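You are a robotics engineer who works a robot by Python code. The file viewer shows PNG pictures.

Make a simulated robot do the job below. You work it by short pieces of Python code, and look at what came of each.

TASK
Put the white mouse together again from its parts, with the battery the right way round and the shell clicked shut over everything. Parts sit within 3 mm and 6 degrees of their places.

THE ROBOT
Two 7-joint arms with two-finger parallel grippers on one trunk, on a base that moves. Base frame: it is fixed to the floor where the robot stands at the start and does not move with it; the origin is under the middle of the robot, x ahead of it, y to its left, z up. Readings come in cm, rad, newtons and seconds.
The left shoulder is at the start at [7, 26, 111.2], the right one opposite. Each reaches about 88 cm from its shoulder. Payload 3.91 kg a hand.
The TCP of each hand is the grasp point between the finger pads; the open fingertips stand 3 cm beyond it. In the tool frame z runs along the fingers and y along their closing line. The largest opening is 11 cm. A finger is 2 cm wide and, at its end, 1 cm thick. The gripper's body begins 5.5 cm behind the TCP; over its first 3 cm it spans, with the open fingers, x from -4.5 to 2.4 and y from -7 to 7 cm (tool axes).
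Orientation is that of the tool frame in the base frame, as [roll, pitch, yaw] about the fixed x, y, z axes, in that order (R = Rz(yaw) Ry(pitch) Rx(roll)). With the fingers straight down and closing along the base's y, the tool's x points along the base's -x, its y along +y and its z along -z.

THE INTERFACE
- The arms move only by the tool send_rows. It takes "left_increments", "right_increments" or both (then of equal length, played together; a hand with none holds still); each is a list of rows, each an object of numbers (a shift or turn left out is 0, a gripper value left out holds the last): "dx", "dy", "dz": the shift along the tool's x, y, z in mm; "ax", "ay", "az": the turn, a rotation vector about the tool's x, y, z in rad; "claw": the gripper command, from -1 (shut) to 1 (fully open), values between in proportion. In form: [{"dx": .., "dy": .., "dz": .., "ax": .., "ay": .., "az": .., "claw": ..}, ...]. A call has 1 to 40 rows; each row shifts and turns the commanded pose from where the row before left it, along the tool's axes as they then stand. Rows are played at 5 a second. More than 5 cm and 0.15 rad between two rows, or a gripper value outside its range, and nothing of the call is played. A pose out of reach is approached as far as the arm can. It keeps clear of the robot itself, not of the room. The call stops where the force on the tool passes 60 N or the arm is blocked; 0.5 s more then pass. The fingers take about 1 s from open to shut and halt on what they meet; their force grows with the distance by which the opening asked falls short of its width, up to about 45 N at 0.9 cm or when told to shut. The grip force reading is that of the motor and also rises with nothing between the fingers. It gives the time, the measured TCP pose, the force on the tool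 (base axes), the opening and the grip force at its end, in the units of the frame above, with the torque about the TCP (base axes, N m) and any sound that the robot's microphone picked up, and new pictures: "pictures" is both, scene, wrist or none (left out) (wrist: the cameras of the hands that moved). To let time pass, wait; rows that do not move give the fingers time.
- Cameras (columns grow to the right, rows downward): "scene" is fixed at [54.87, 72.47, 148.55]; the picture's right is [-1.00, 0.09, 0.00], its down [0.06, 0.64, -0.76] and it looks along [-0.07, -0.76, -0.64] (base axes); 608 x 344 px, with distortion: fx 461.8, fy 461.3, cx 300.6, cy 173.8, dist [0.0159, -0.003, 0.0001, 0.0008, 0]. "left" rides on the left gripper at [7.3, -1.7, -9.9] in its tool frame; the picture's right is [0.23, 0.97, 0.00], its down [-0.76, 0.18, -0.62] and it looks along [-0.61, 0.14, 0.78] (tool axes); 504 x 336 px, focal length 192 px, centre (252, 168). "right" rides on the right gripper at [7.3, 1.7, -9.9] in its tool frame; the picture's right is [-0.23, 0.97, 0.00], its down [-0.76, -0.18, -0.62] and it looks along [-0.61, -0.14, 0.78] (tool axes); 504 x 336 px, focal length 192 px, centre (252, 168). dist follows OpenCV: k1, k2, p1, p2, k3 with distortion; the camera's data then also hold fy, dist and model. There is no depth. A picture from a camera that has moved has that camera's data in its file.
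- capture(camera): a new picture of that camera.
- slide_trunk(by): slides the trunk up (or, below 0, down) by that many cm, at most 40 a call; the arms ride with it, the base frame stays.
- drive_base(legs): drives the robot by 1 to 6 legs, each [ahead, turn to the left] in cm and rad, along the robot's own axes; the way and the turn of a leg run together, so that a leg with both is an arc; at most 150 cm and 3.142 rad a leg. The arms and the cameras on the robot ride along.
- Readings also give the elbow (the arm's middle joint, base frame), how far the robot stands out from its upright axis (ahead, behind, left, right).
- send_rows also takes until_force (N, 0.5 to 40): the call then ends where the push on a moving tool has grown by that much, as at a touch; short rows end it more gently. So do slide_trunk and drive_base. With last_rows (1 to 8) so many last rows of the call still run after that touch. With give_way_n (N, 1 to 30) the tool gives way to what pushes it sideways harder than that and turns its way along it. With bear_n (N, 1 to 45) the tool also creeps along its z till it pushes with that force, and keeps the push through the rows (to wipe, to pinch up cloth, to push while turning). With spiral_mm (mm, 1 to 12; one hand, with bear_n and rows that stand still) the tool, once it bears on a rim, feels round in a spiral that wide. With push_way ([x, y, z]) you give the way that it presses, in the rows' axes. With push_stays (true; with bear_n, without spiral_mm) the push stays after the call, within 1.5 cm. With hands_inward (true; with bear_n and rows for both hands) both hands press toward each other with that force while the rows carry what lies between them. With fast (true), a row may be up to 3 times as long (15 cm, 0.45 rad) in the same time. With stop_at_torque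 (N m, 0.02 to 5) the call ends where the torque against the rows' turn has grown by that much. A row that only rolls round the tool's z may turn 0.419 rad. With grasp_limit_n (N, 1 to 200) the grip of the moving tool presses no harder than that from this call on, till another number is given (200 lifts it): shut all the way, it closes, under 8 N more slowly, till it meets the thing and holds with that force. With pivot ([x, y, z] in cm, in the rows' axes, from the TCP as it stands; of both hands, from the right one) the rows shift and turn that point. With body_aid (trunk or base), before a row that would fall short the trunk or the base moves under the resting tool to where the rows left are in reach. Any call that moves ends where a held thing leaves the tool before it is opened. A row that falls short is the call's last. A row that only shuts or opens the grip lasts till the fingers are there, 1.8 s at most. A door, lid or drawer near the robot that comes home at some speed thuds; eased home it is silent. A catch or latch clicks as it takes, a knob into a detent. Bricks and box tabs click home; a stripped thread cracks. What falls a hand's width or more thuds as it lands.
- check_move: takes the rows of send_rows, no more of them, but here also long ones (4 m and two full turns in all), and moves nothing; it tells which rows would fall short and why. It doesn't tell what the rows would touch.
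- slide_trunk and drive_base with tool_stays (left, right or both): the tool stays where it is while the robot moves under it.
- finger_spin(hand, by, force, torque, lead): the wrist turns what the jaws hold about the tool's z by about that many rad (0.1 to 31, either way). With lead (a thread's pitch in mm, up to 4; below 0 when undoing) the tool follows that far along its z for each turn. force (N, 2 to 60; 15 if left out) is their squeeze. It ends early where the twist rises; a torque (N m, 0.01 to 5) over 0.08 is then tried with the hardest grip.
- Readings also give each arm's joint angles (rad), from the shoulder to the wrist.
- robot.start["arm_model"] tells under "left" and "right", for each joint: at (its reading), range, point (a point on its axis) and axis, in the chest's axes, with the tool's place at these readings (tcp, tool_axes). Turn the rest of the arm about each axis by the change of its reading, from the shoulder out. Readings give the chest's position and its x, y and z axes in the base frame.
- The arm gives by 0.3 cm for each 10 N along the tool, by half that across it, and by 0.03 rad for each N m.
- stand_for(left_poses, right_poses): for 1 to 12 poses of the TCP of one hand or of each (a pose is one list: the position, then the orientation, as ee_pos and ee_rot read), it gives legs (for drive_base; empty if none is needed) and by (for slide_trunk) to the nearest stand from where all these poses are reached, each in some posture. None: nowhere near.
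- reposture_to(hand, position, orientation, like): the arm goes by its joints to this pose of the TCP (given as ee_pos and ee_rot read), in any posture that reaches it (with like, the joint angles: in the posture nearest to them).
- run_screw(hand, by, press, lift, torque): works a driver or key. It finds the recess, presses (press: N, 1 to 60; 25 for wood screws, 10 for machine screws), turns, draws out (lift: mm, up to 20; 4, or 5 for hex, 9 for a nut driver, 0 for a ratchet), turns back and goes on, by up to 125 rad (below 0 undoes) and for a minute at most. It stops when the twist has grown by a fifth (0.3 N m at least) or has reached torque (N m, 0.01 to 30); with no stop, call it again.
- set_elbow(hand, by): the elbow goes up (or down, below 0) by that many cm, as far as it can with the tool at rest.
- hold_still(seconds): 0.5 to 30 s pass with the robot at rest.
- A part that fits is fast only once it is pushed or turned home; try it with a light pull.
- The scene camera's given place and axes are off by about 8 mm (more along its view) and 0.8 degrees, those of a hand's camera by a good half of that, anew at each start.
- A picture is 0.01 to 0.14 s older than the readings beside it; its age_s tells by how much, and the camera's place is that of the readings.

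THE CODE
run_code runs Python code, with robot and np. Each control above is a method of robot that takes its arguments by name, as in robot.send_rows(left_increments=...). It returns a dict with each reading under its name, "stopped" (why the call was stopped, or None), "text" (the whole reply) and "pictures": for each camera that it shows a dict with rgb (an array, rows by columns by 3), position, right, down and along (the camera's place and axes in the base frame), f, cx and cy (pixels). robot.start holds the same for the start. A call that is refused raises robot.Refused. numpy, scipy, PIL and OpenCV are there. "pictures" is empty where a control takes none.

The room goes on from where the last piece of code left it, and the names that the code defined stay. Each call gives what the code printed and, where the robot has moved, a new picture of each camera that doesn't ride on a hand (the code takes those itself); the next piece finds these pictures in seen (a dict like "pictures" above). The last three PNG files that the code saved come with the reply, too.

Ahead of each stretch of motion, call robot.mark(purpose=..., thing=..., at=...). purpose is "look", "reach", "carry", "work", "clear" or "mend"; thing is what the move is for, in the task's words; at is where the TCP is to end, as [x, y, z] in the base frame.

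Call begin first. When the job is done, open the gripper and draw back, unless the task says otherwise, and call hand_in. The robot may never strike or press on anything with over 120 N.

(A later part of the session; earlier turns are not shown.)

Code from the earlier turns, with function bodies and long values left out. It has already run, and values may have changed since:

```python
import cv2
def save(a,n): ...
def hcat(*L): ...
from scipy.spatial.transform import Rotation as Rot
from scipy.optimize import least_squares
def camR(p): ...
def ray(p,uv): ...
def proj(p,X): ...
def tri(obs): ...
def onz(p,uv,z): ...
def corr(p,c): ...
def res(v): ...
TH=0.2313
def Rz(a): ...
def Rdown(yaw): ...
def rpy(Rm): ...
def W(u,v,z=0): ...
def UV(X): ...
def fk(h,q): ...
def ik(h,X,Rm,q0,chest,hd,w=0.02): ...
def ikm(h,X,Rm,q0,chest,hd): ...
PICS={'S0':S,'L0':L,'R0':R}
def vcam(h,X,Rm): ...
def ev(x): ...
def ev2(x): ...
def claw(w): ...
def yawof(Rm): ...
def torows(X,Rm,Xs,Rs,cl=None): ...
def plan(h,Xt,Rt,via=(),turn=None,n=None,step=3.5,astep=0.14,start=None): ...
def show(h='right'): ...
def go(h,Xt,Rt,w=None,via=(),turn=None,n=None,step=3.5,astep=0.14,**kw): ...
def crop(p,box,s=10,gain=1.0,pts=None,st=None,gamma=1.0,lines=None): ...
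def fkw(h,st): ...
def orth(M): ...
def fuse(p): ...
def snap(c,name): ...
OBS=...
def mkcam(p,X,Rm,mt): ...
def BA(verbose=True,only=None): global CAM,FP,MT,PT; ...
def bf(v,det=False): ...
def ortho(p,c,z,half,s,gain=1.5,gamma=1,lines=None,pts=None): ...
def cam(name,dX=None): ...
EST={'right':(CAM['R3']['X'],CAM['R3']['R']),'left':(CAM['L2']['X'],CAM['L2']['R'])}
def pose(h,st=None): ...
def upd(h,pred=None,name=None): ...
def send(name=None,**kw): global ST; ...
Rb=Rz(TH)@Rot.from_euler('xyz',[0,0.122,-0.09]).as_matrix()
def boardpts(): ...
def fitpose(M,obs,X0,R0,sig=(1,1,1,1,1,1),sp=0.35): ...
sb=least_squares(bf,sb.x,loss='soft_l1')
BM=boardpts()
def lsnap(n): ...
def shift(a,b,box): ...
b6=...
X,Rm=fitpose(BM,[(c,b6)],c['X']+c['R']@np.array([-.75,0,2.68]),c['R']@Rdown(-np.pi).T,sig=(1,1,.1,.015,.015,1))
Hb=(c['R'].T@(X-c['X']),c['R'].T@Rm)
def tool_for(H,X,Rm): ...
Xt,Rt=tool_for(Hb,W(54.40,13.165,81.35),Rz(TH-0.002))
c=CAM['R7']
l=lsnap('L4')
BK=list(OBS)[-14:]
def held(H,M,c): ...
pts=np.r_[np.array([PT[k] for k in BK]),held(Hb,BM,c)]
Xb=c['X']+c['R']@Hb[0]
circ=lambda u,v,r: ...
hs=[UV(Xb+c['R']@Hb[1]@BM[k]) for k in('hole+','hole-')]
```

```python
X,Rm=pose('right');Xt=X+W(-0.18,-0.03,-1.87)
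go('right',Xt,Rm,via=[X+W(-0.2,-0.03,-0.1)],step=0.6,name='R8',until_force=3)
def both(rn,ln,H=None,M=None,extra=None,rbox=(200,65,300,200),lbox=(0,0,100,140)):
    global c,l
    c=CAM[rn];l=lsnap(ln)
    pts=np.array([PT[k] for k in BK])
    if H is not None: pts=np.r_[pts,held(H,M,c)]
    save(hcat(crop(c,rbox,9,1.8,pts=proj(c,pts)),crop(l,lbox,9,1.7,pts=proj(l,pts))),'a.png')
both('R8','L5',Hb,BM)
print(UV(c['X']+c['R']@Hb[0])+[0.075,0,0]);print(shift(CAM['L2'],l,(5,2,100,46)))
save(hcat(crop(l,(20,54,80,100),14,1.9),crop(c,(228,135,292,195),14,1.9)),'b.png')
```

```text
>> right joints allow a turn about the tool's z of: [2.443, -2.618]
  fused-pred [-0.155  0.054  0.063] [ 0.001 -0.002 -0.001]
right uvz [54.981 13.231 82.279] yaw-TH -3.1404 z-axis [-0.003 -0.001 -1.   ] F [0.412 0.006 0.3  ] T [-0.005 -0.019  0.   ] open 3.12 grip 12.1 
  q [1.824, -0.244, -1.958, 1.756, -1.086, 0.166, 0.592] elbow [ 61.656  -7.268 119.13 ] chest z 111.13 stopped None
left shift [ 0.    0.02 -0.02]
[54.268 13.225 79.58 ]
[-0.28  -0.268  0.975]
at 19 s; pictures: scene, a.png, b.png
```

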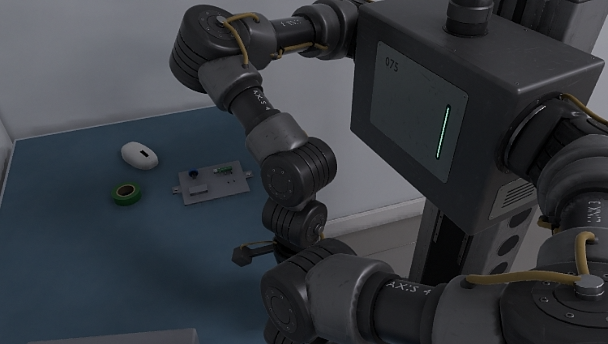

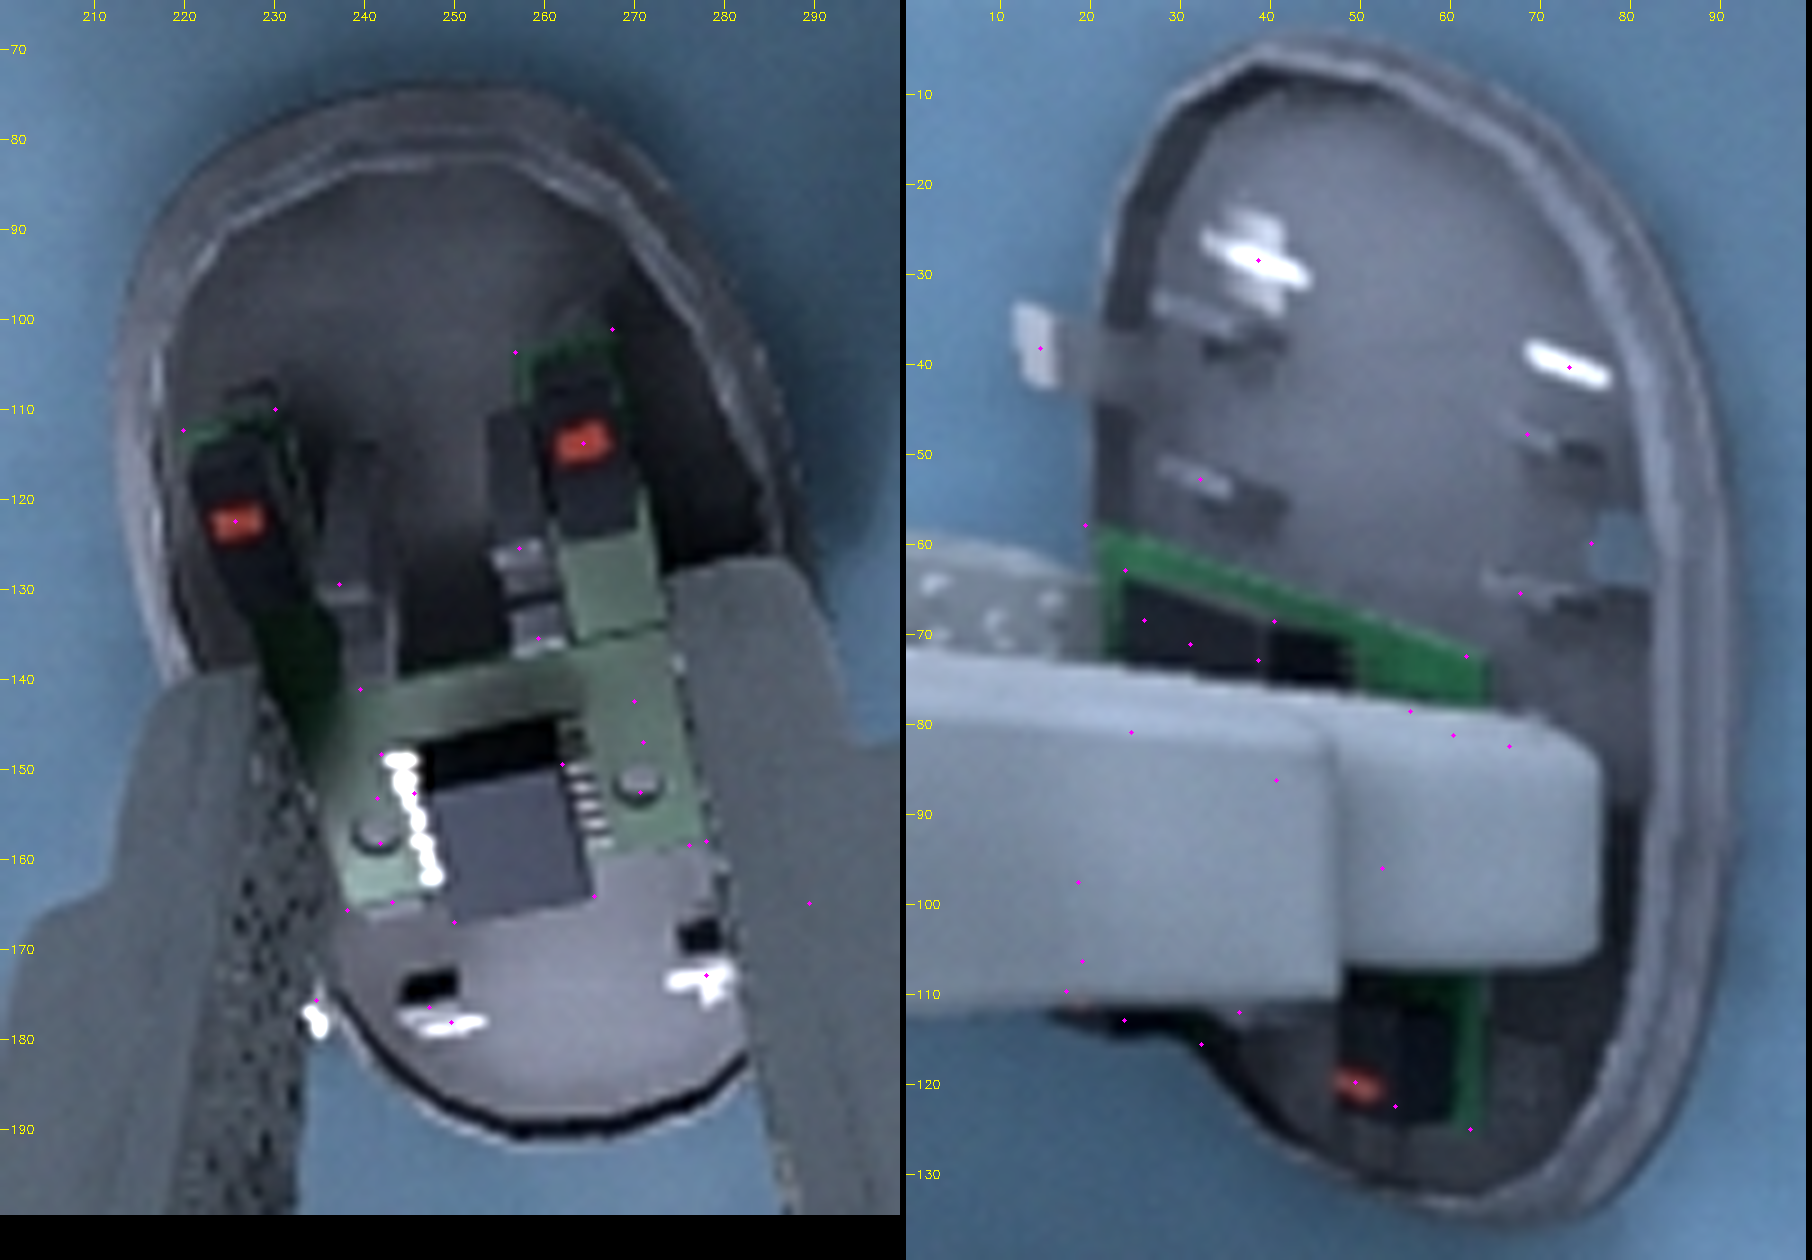

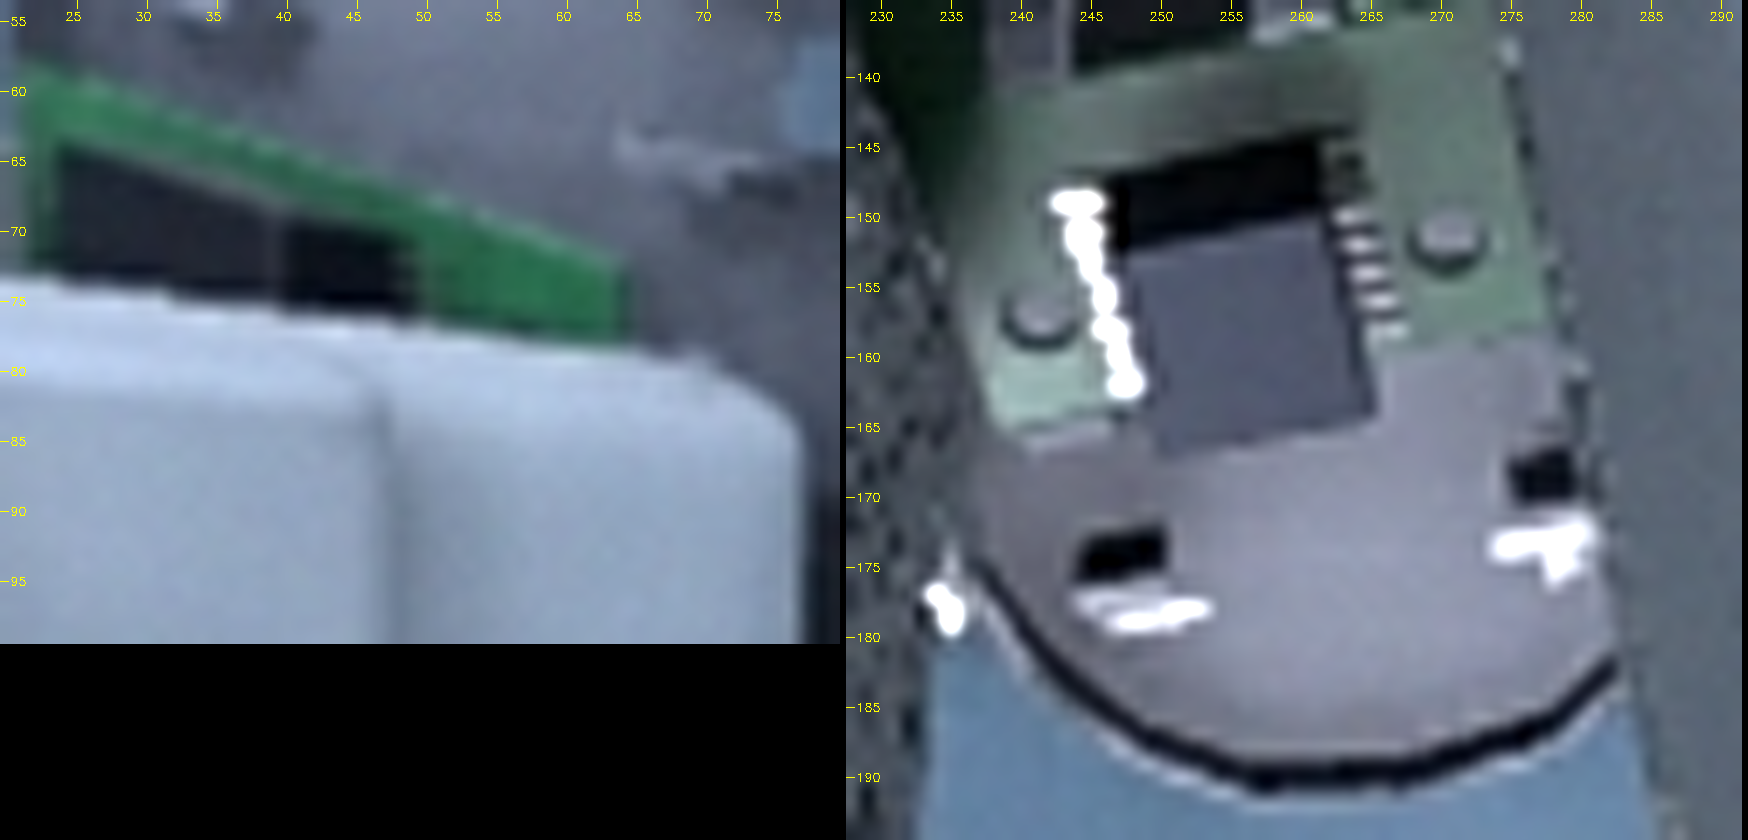

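```python
def locate(rn,ob,lob=None,H=None,M=None,l=None,lsh=(0,0),sp=0.4):
    p=PICS[rn];X0,R0=fuse(p)
    def un(v): return X0+v[:3],Rot.from_rotvec(v[3:]).as_matrix()@R0
    def f(v):
        X,Rm=un(v);c=mkcam(p,X,Rm,MT['right']);r_=[v[:3]/.07,v[3:]/.002]
        if ob: r_.append((proj(c,np.array([PT[k] for k in ob]))-np.array(list(ob.values()))).ravel()/sp)
        if lob: r_.append((proj(l,held(H,{k:M[k] for k in lob},c))+np.array(lsh)-np.array(list(lob.values()))).ravel()/0.7)
        return np.concatenate(r_)
    s_=least_squares(f,np.zeros(6),loss='soft_l1',x_scale=[1,1,1,.03,.03,.03]);X,Rm=un(s_.x)
    CAM[rn]=mkcam(p,X,Rm,MT['right']);EST['right']=(X,Rm)
    print('located',UV(X),'delta',UV(s_.x[:3]),'res',s_.fun[6:].round(1));return CAM[rn]
c=locate('R8',{'plus':(277.7,173.2),'minus':(249.3,178.5),'forkmf':(257,125.7),'forkpf':(237.3,130),'forkmr':(259.3,136.3),'ribpr':(247,177.3)},
 {'rear-':(20.7,57.5),'rear+':(62.5,72.5),'chipr+':(39.3,69),'chipr-':(23.6,63.8),'red+':(49.7,120.2),'front+b':(63.6,125.5)},Hb,BM,l,(-.28,-.27))
print(UV(c['X']+c['R']@Hb[0])+[0.075,0,0])
```

```text
located [55.008 13.223 82.236] delta [ 0.027 -0.008 -0.043] res [ 0.5  0.4  0.6  0.1  0.4  1.2 -0.3  0.2  0.1 -0.4  0.2 -0.9 -1.6  0.7 -1.   0.1  1.8 -0.5  0.6 -1.1 -0.2 -0.7 -1.9 -0.8]
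[54.295 13.216 79.537]
at 19 s; pictures: none, as the robot has not moved
```

```python
def steps(ds,h='right',cl=None):
    X,Rm=pose(h);Xs=X+np.cumsum([W(*d) for d in ds],axis=0)
    return torows(X,Rm,Xs,[Rm]*len(Xs),cl)
send(right_increments=steps([(0.11,-0.05,-0.05),(0,0,-0.05)]+[(0,0,-0.1)]*8),until_force=2.5,name='R9')
both('R9','L6',Hb,BM)
print(UV(c['X']+c['R']@Hb[0])+[0.075,0,0]);print(shift(CAM['L2'],l,(5,2,100,46)))
save(hcat(crop(l,(25,54,95,130),12,1.9),crop(c,(228,135,292,195),14,1.9)),'b.png')
```

```text
>> right joints allow a turn about the tool's z of: [2.443, -2.618]
>> stopped in row 10 (right hand): the force on the tool changed by as much as was asked; the commanded pose now lies on the row's line, as far along as the tool got
  fused-pred [0.007 0.093 0.272] [ 0.001  0.001 -0.001]
right uvz [55.125 13.266 81.609] yaw-TH -3.1409 z-axis [-0.004 -0.001 -1.   ] F [ 0.372 -0.601  0.7  ] T [-0.031 -0.003  0.03 ] open 3.12 grip 12.4 
  q [1.812, -0.244, -1.969, 1.747, -1.082, 0.155, 0.583] elbow [ 61.737  -6.968 118.8  ] chest z 111.12 stopped stopped in row 10 (right hand): the force on the tool changed by as much as was asked; the commanded pose now lies on the row's line, as far along as the tool got
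left shift [-0.01  0.02 -0.03]
[54.409 13.261 78.91 ]
[-0.222 -0.023  0.981]
at 22 s; pictures: scene, a.png, b.png
```

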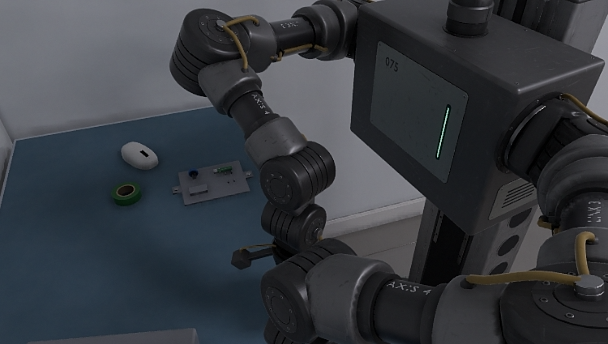

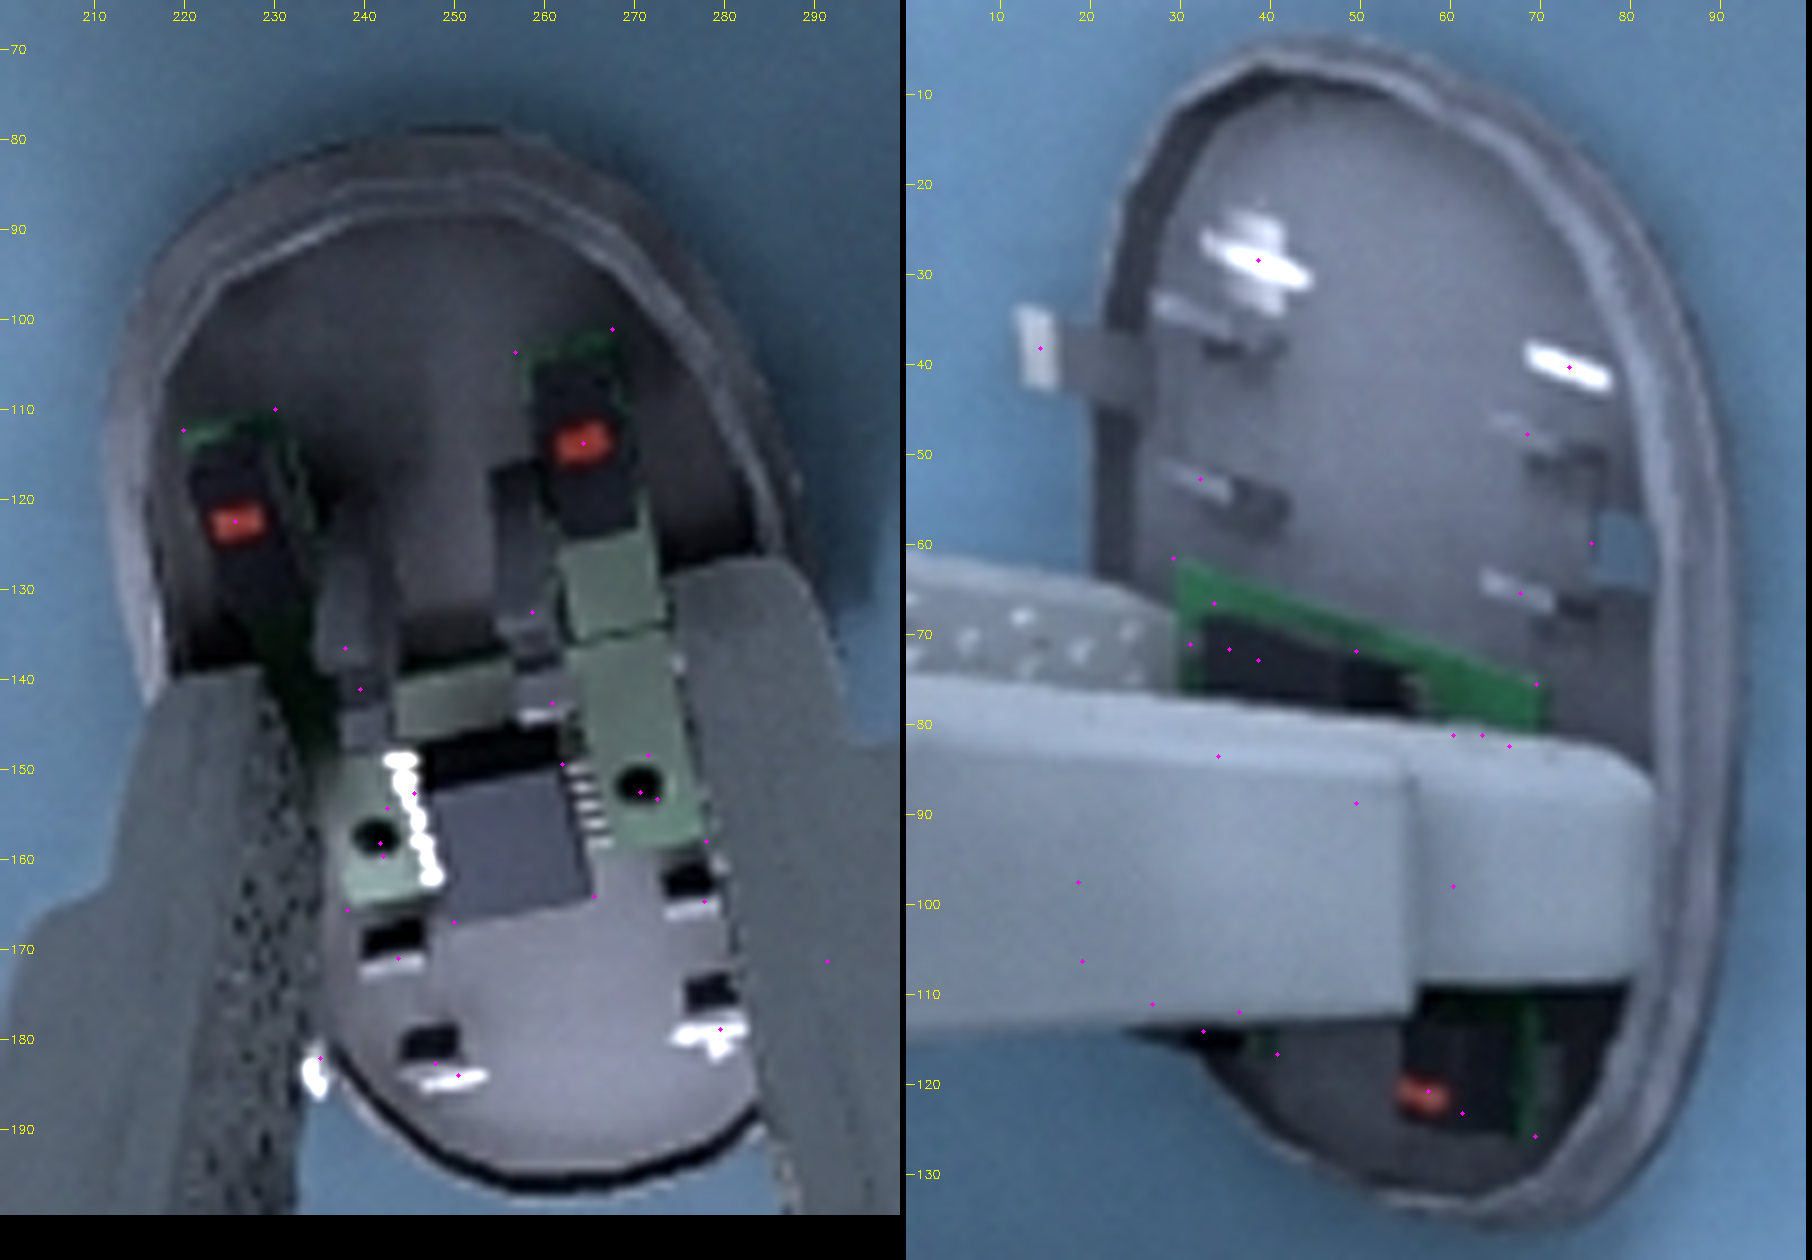

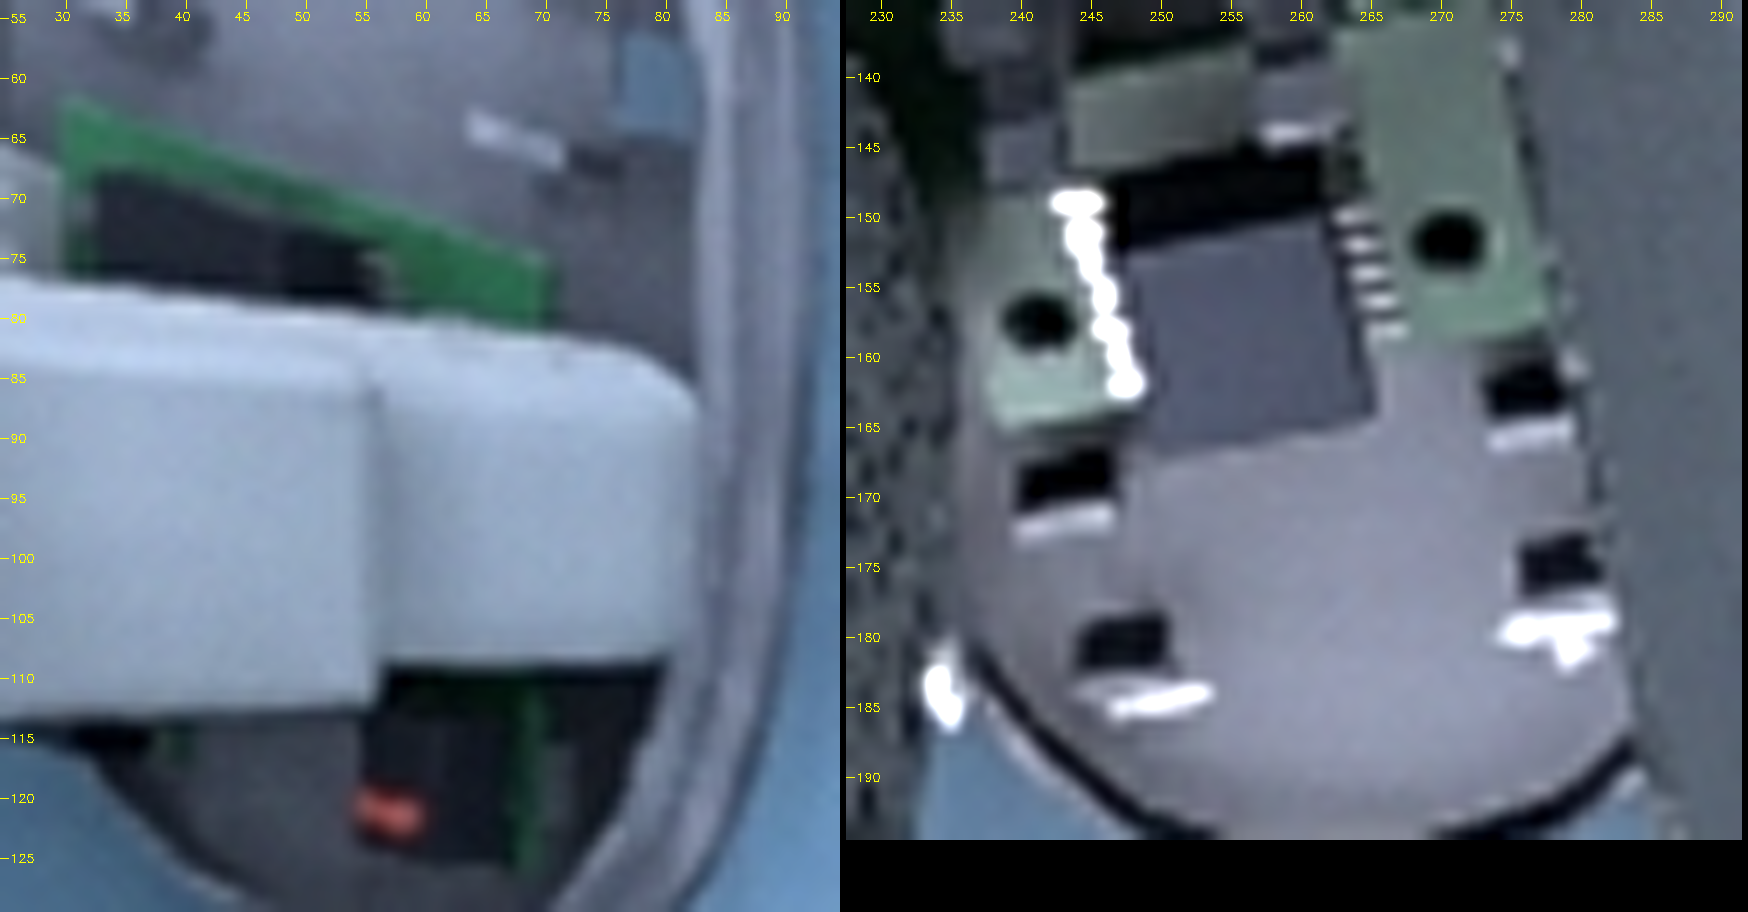

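```python
robot.mark(purpose="clear",thing="circuit board",at=list(map(float,pose('right')[0]+[0,0,4])))
send(right_increments=steps([(0,0,0.04),(0,0,0),(0,0,0),(0,0,0.3),(0,0,0.9),(0,0,1.5),(0,0,1.2)],cl=[claw(3.9)]*7),name='R10')
both('R10','L7')
print(shift(CAM['L2'],l,(5,2,100,46)))
seat=W(54.335,13.165,78.68)+np.array(list(BM.values()))@Rz(TH).T
save(hcat(crop(c,(210,60,290,175),11,1.9,pts=proj(c,seat)),crop(l,(5,50,95,138),12,1.9,pts=proj(l,seat))),'b.png')
```

```text
>> right joints allow a turn about the tool's z of: [2.443, -2.967]
  fused-pred [ 0.013 -0.044 -0.069] [ 0.001  0.001 -0.001]
right uvz [55.138 13.222 85.48 ] yaw-TH -3.1414 z-axis [-0.005  0.001 -1.   ] F [-0.074  0.12   0.2  ] T [-0.022 -0.005  0.02 ] open 3.87 grip 0.1 
  q [1.881, -0.222, -1.902, 1.777, -1.115, 0.22, 0.599] elbow [ 61.3    -8.211 121.22 ] chest z 111.13 stopped None
left shift [ 0.    0.02 -0.02]
[0.022 0.035 0.993]
at 24 s; pictures: scene, a.png, b.png
```

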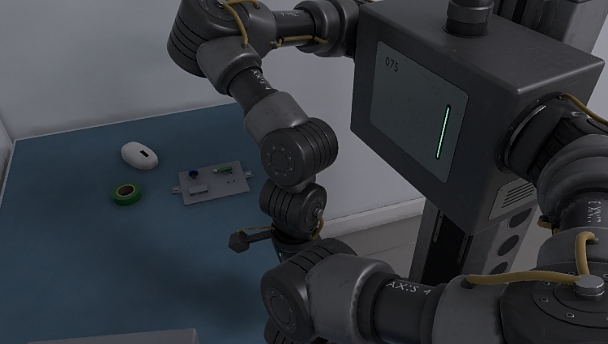

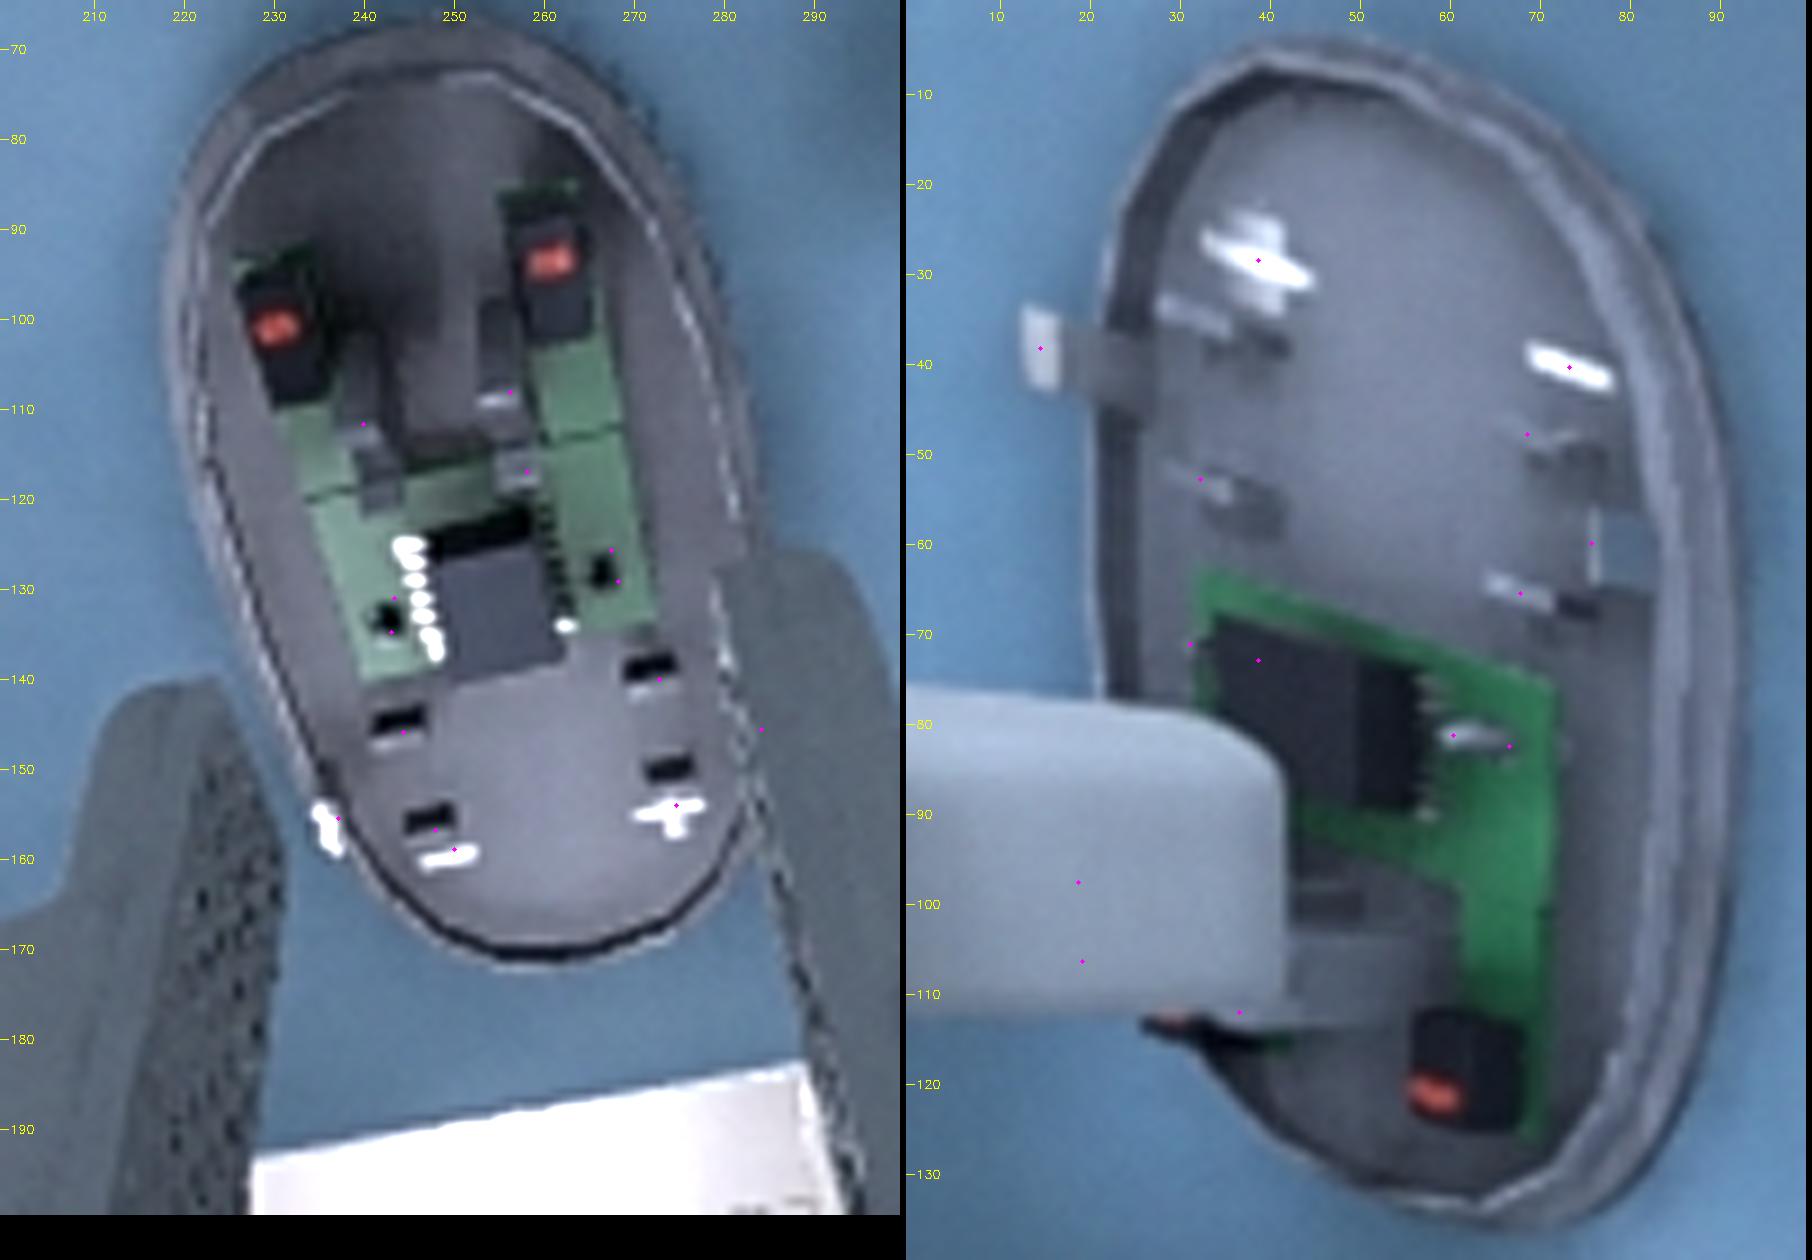

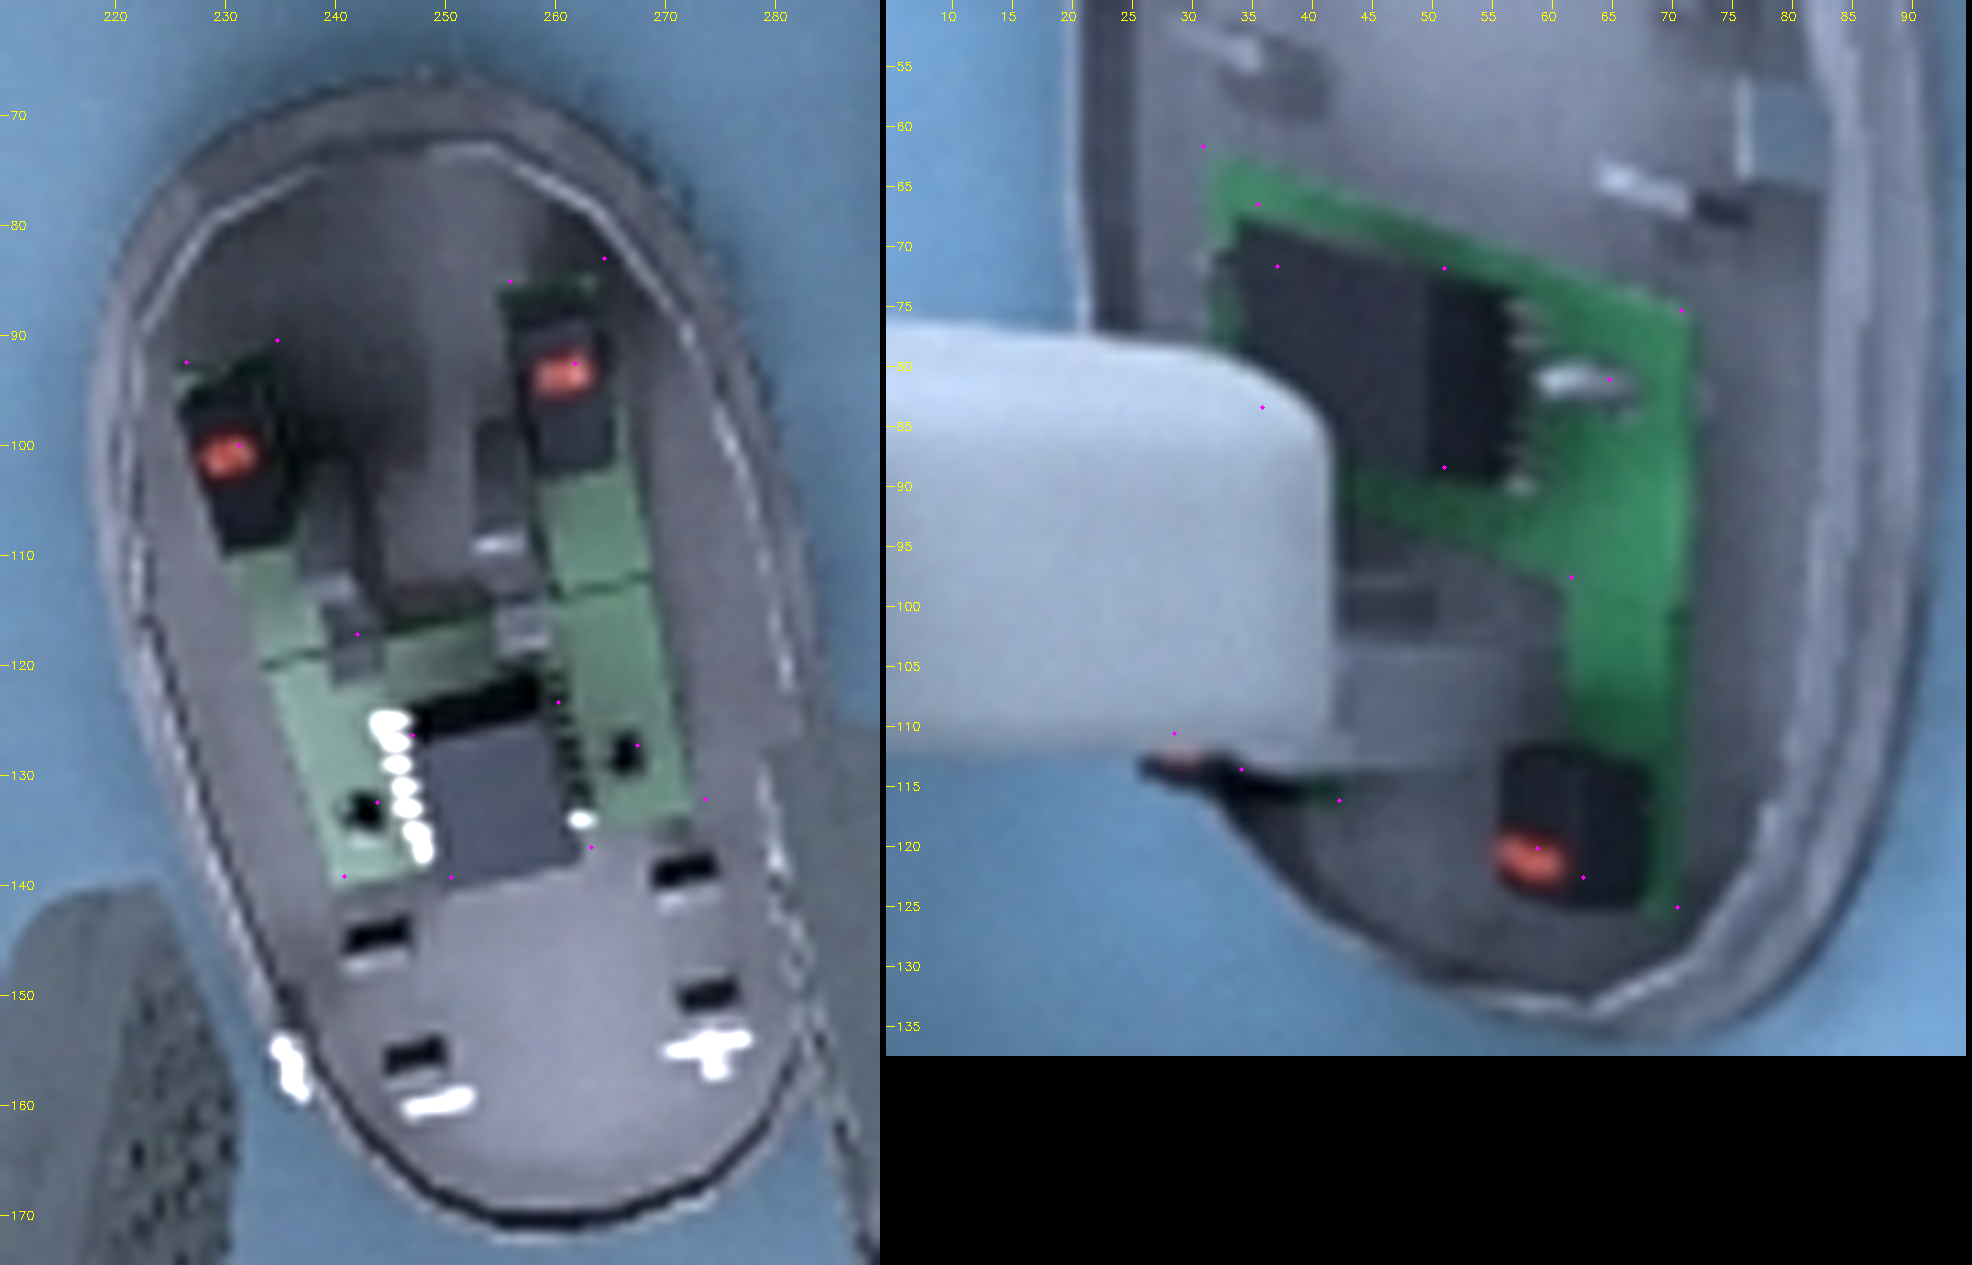

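```python
Xw,e=tri([(CAM['S0'],(192.8,172.2)),(CAM['L0'],(50,127.3)),(CAM['R0'],(286,205.5)),(CAM['R1'],(158,137.8)),(CAM['R2'],(334,110.5))]);print(UV(Xw),e)
L_=[]
for k in ['S0','L0','R0','R1','R2','R3']:
    x,y=proj(CAM[k],Xw)[0];y=max(y,15);L_.append(crop(CAM[k],(x-15,y-15,x+15,y+15),18,2.0,pts=proj(CAM[k],Xw)))
save(np.vstack([hcat(*L_[:3]),hcat(*L_[3:])]),'a.png')
```

```text
[ 66.81  -29.108  79.765] [[0.0, -0.1], [0.3, 0.1], [0.1, -0.1], [0.1, -0.1], [0.2, 0.6]]
at 24 s; pictures: a.png
```

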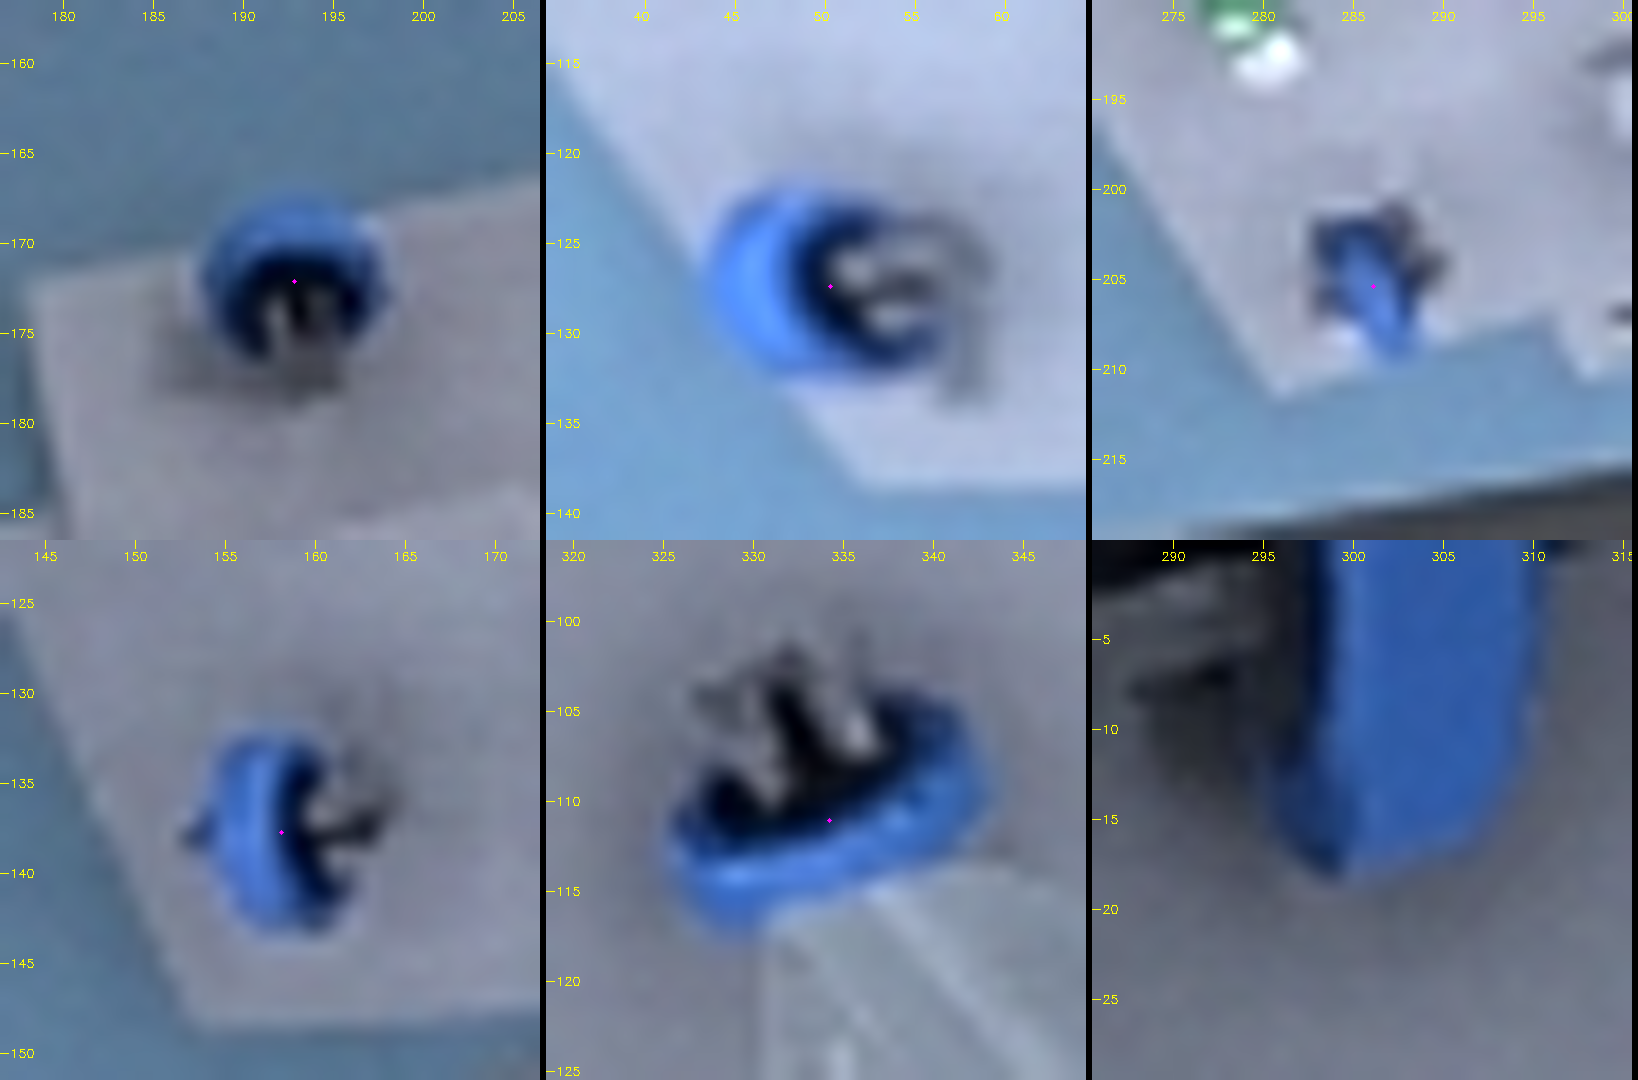

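```python
RQ=Rdown(TH+np.pi/2)
X0=pose('right')[0];Xt=W(66.8,-29.1,85.3)
robot.mark(purpose="reach",thing="scroll wheel",at=list(map(float,W(66.8,-29.1,82.4))))
go('right',Xt,RQ,w=3.4,via=[X0+W(0,-3,4),Xt+[0,0,5]],turn=-1.57,name='R11')
c=CAM['R11']
save(crop(c,(0,0,504,336),3,1.4,pts=proj(c,np.array([PT[k] for k in list(OBS)[:10]]))),'a.png');save(crop(c,(215,85,295,165),14,1.9,gamma=.9,pts=proj(c,Xw)),'b.png')
```

```text
>> right joints allow a turn about the tool's z of: [1.571, -4.189]
  fused-pred [0.151 0.019 0.218] [-0.005 -0.002  0.004]
right uvz [ 66.951 -29.081  85.518] yaw-TH 1.5743 z-axis [ 0.002 -0.005 -1.   ] F [-0.149  0.241  0.6  ] T [-0.007 -0.029  0.   ] open 3.57 grip 0.1 
  q [1.957, 0.932, -2.105, 2.115, -1.272, 0.079, 1.304] elbow [ 57.083 -49.237 119.04 ] chest z 111.03 stopped None
at 27 s; pictures: scene, a.png, b.png
```

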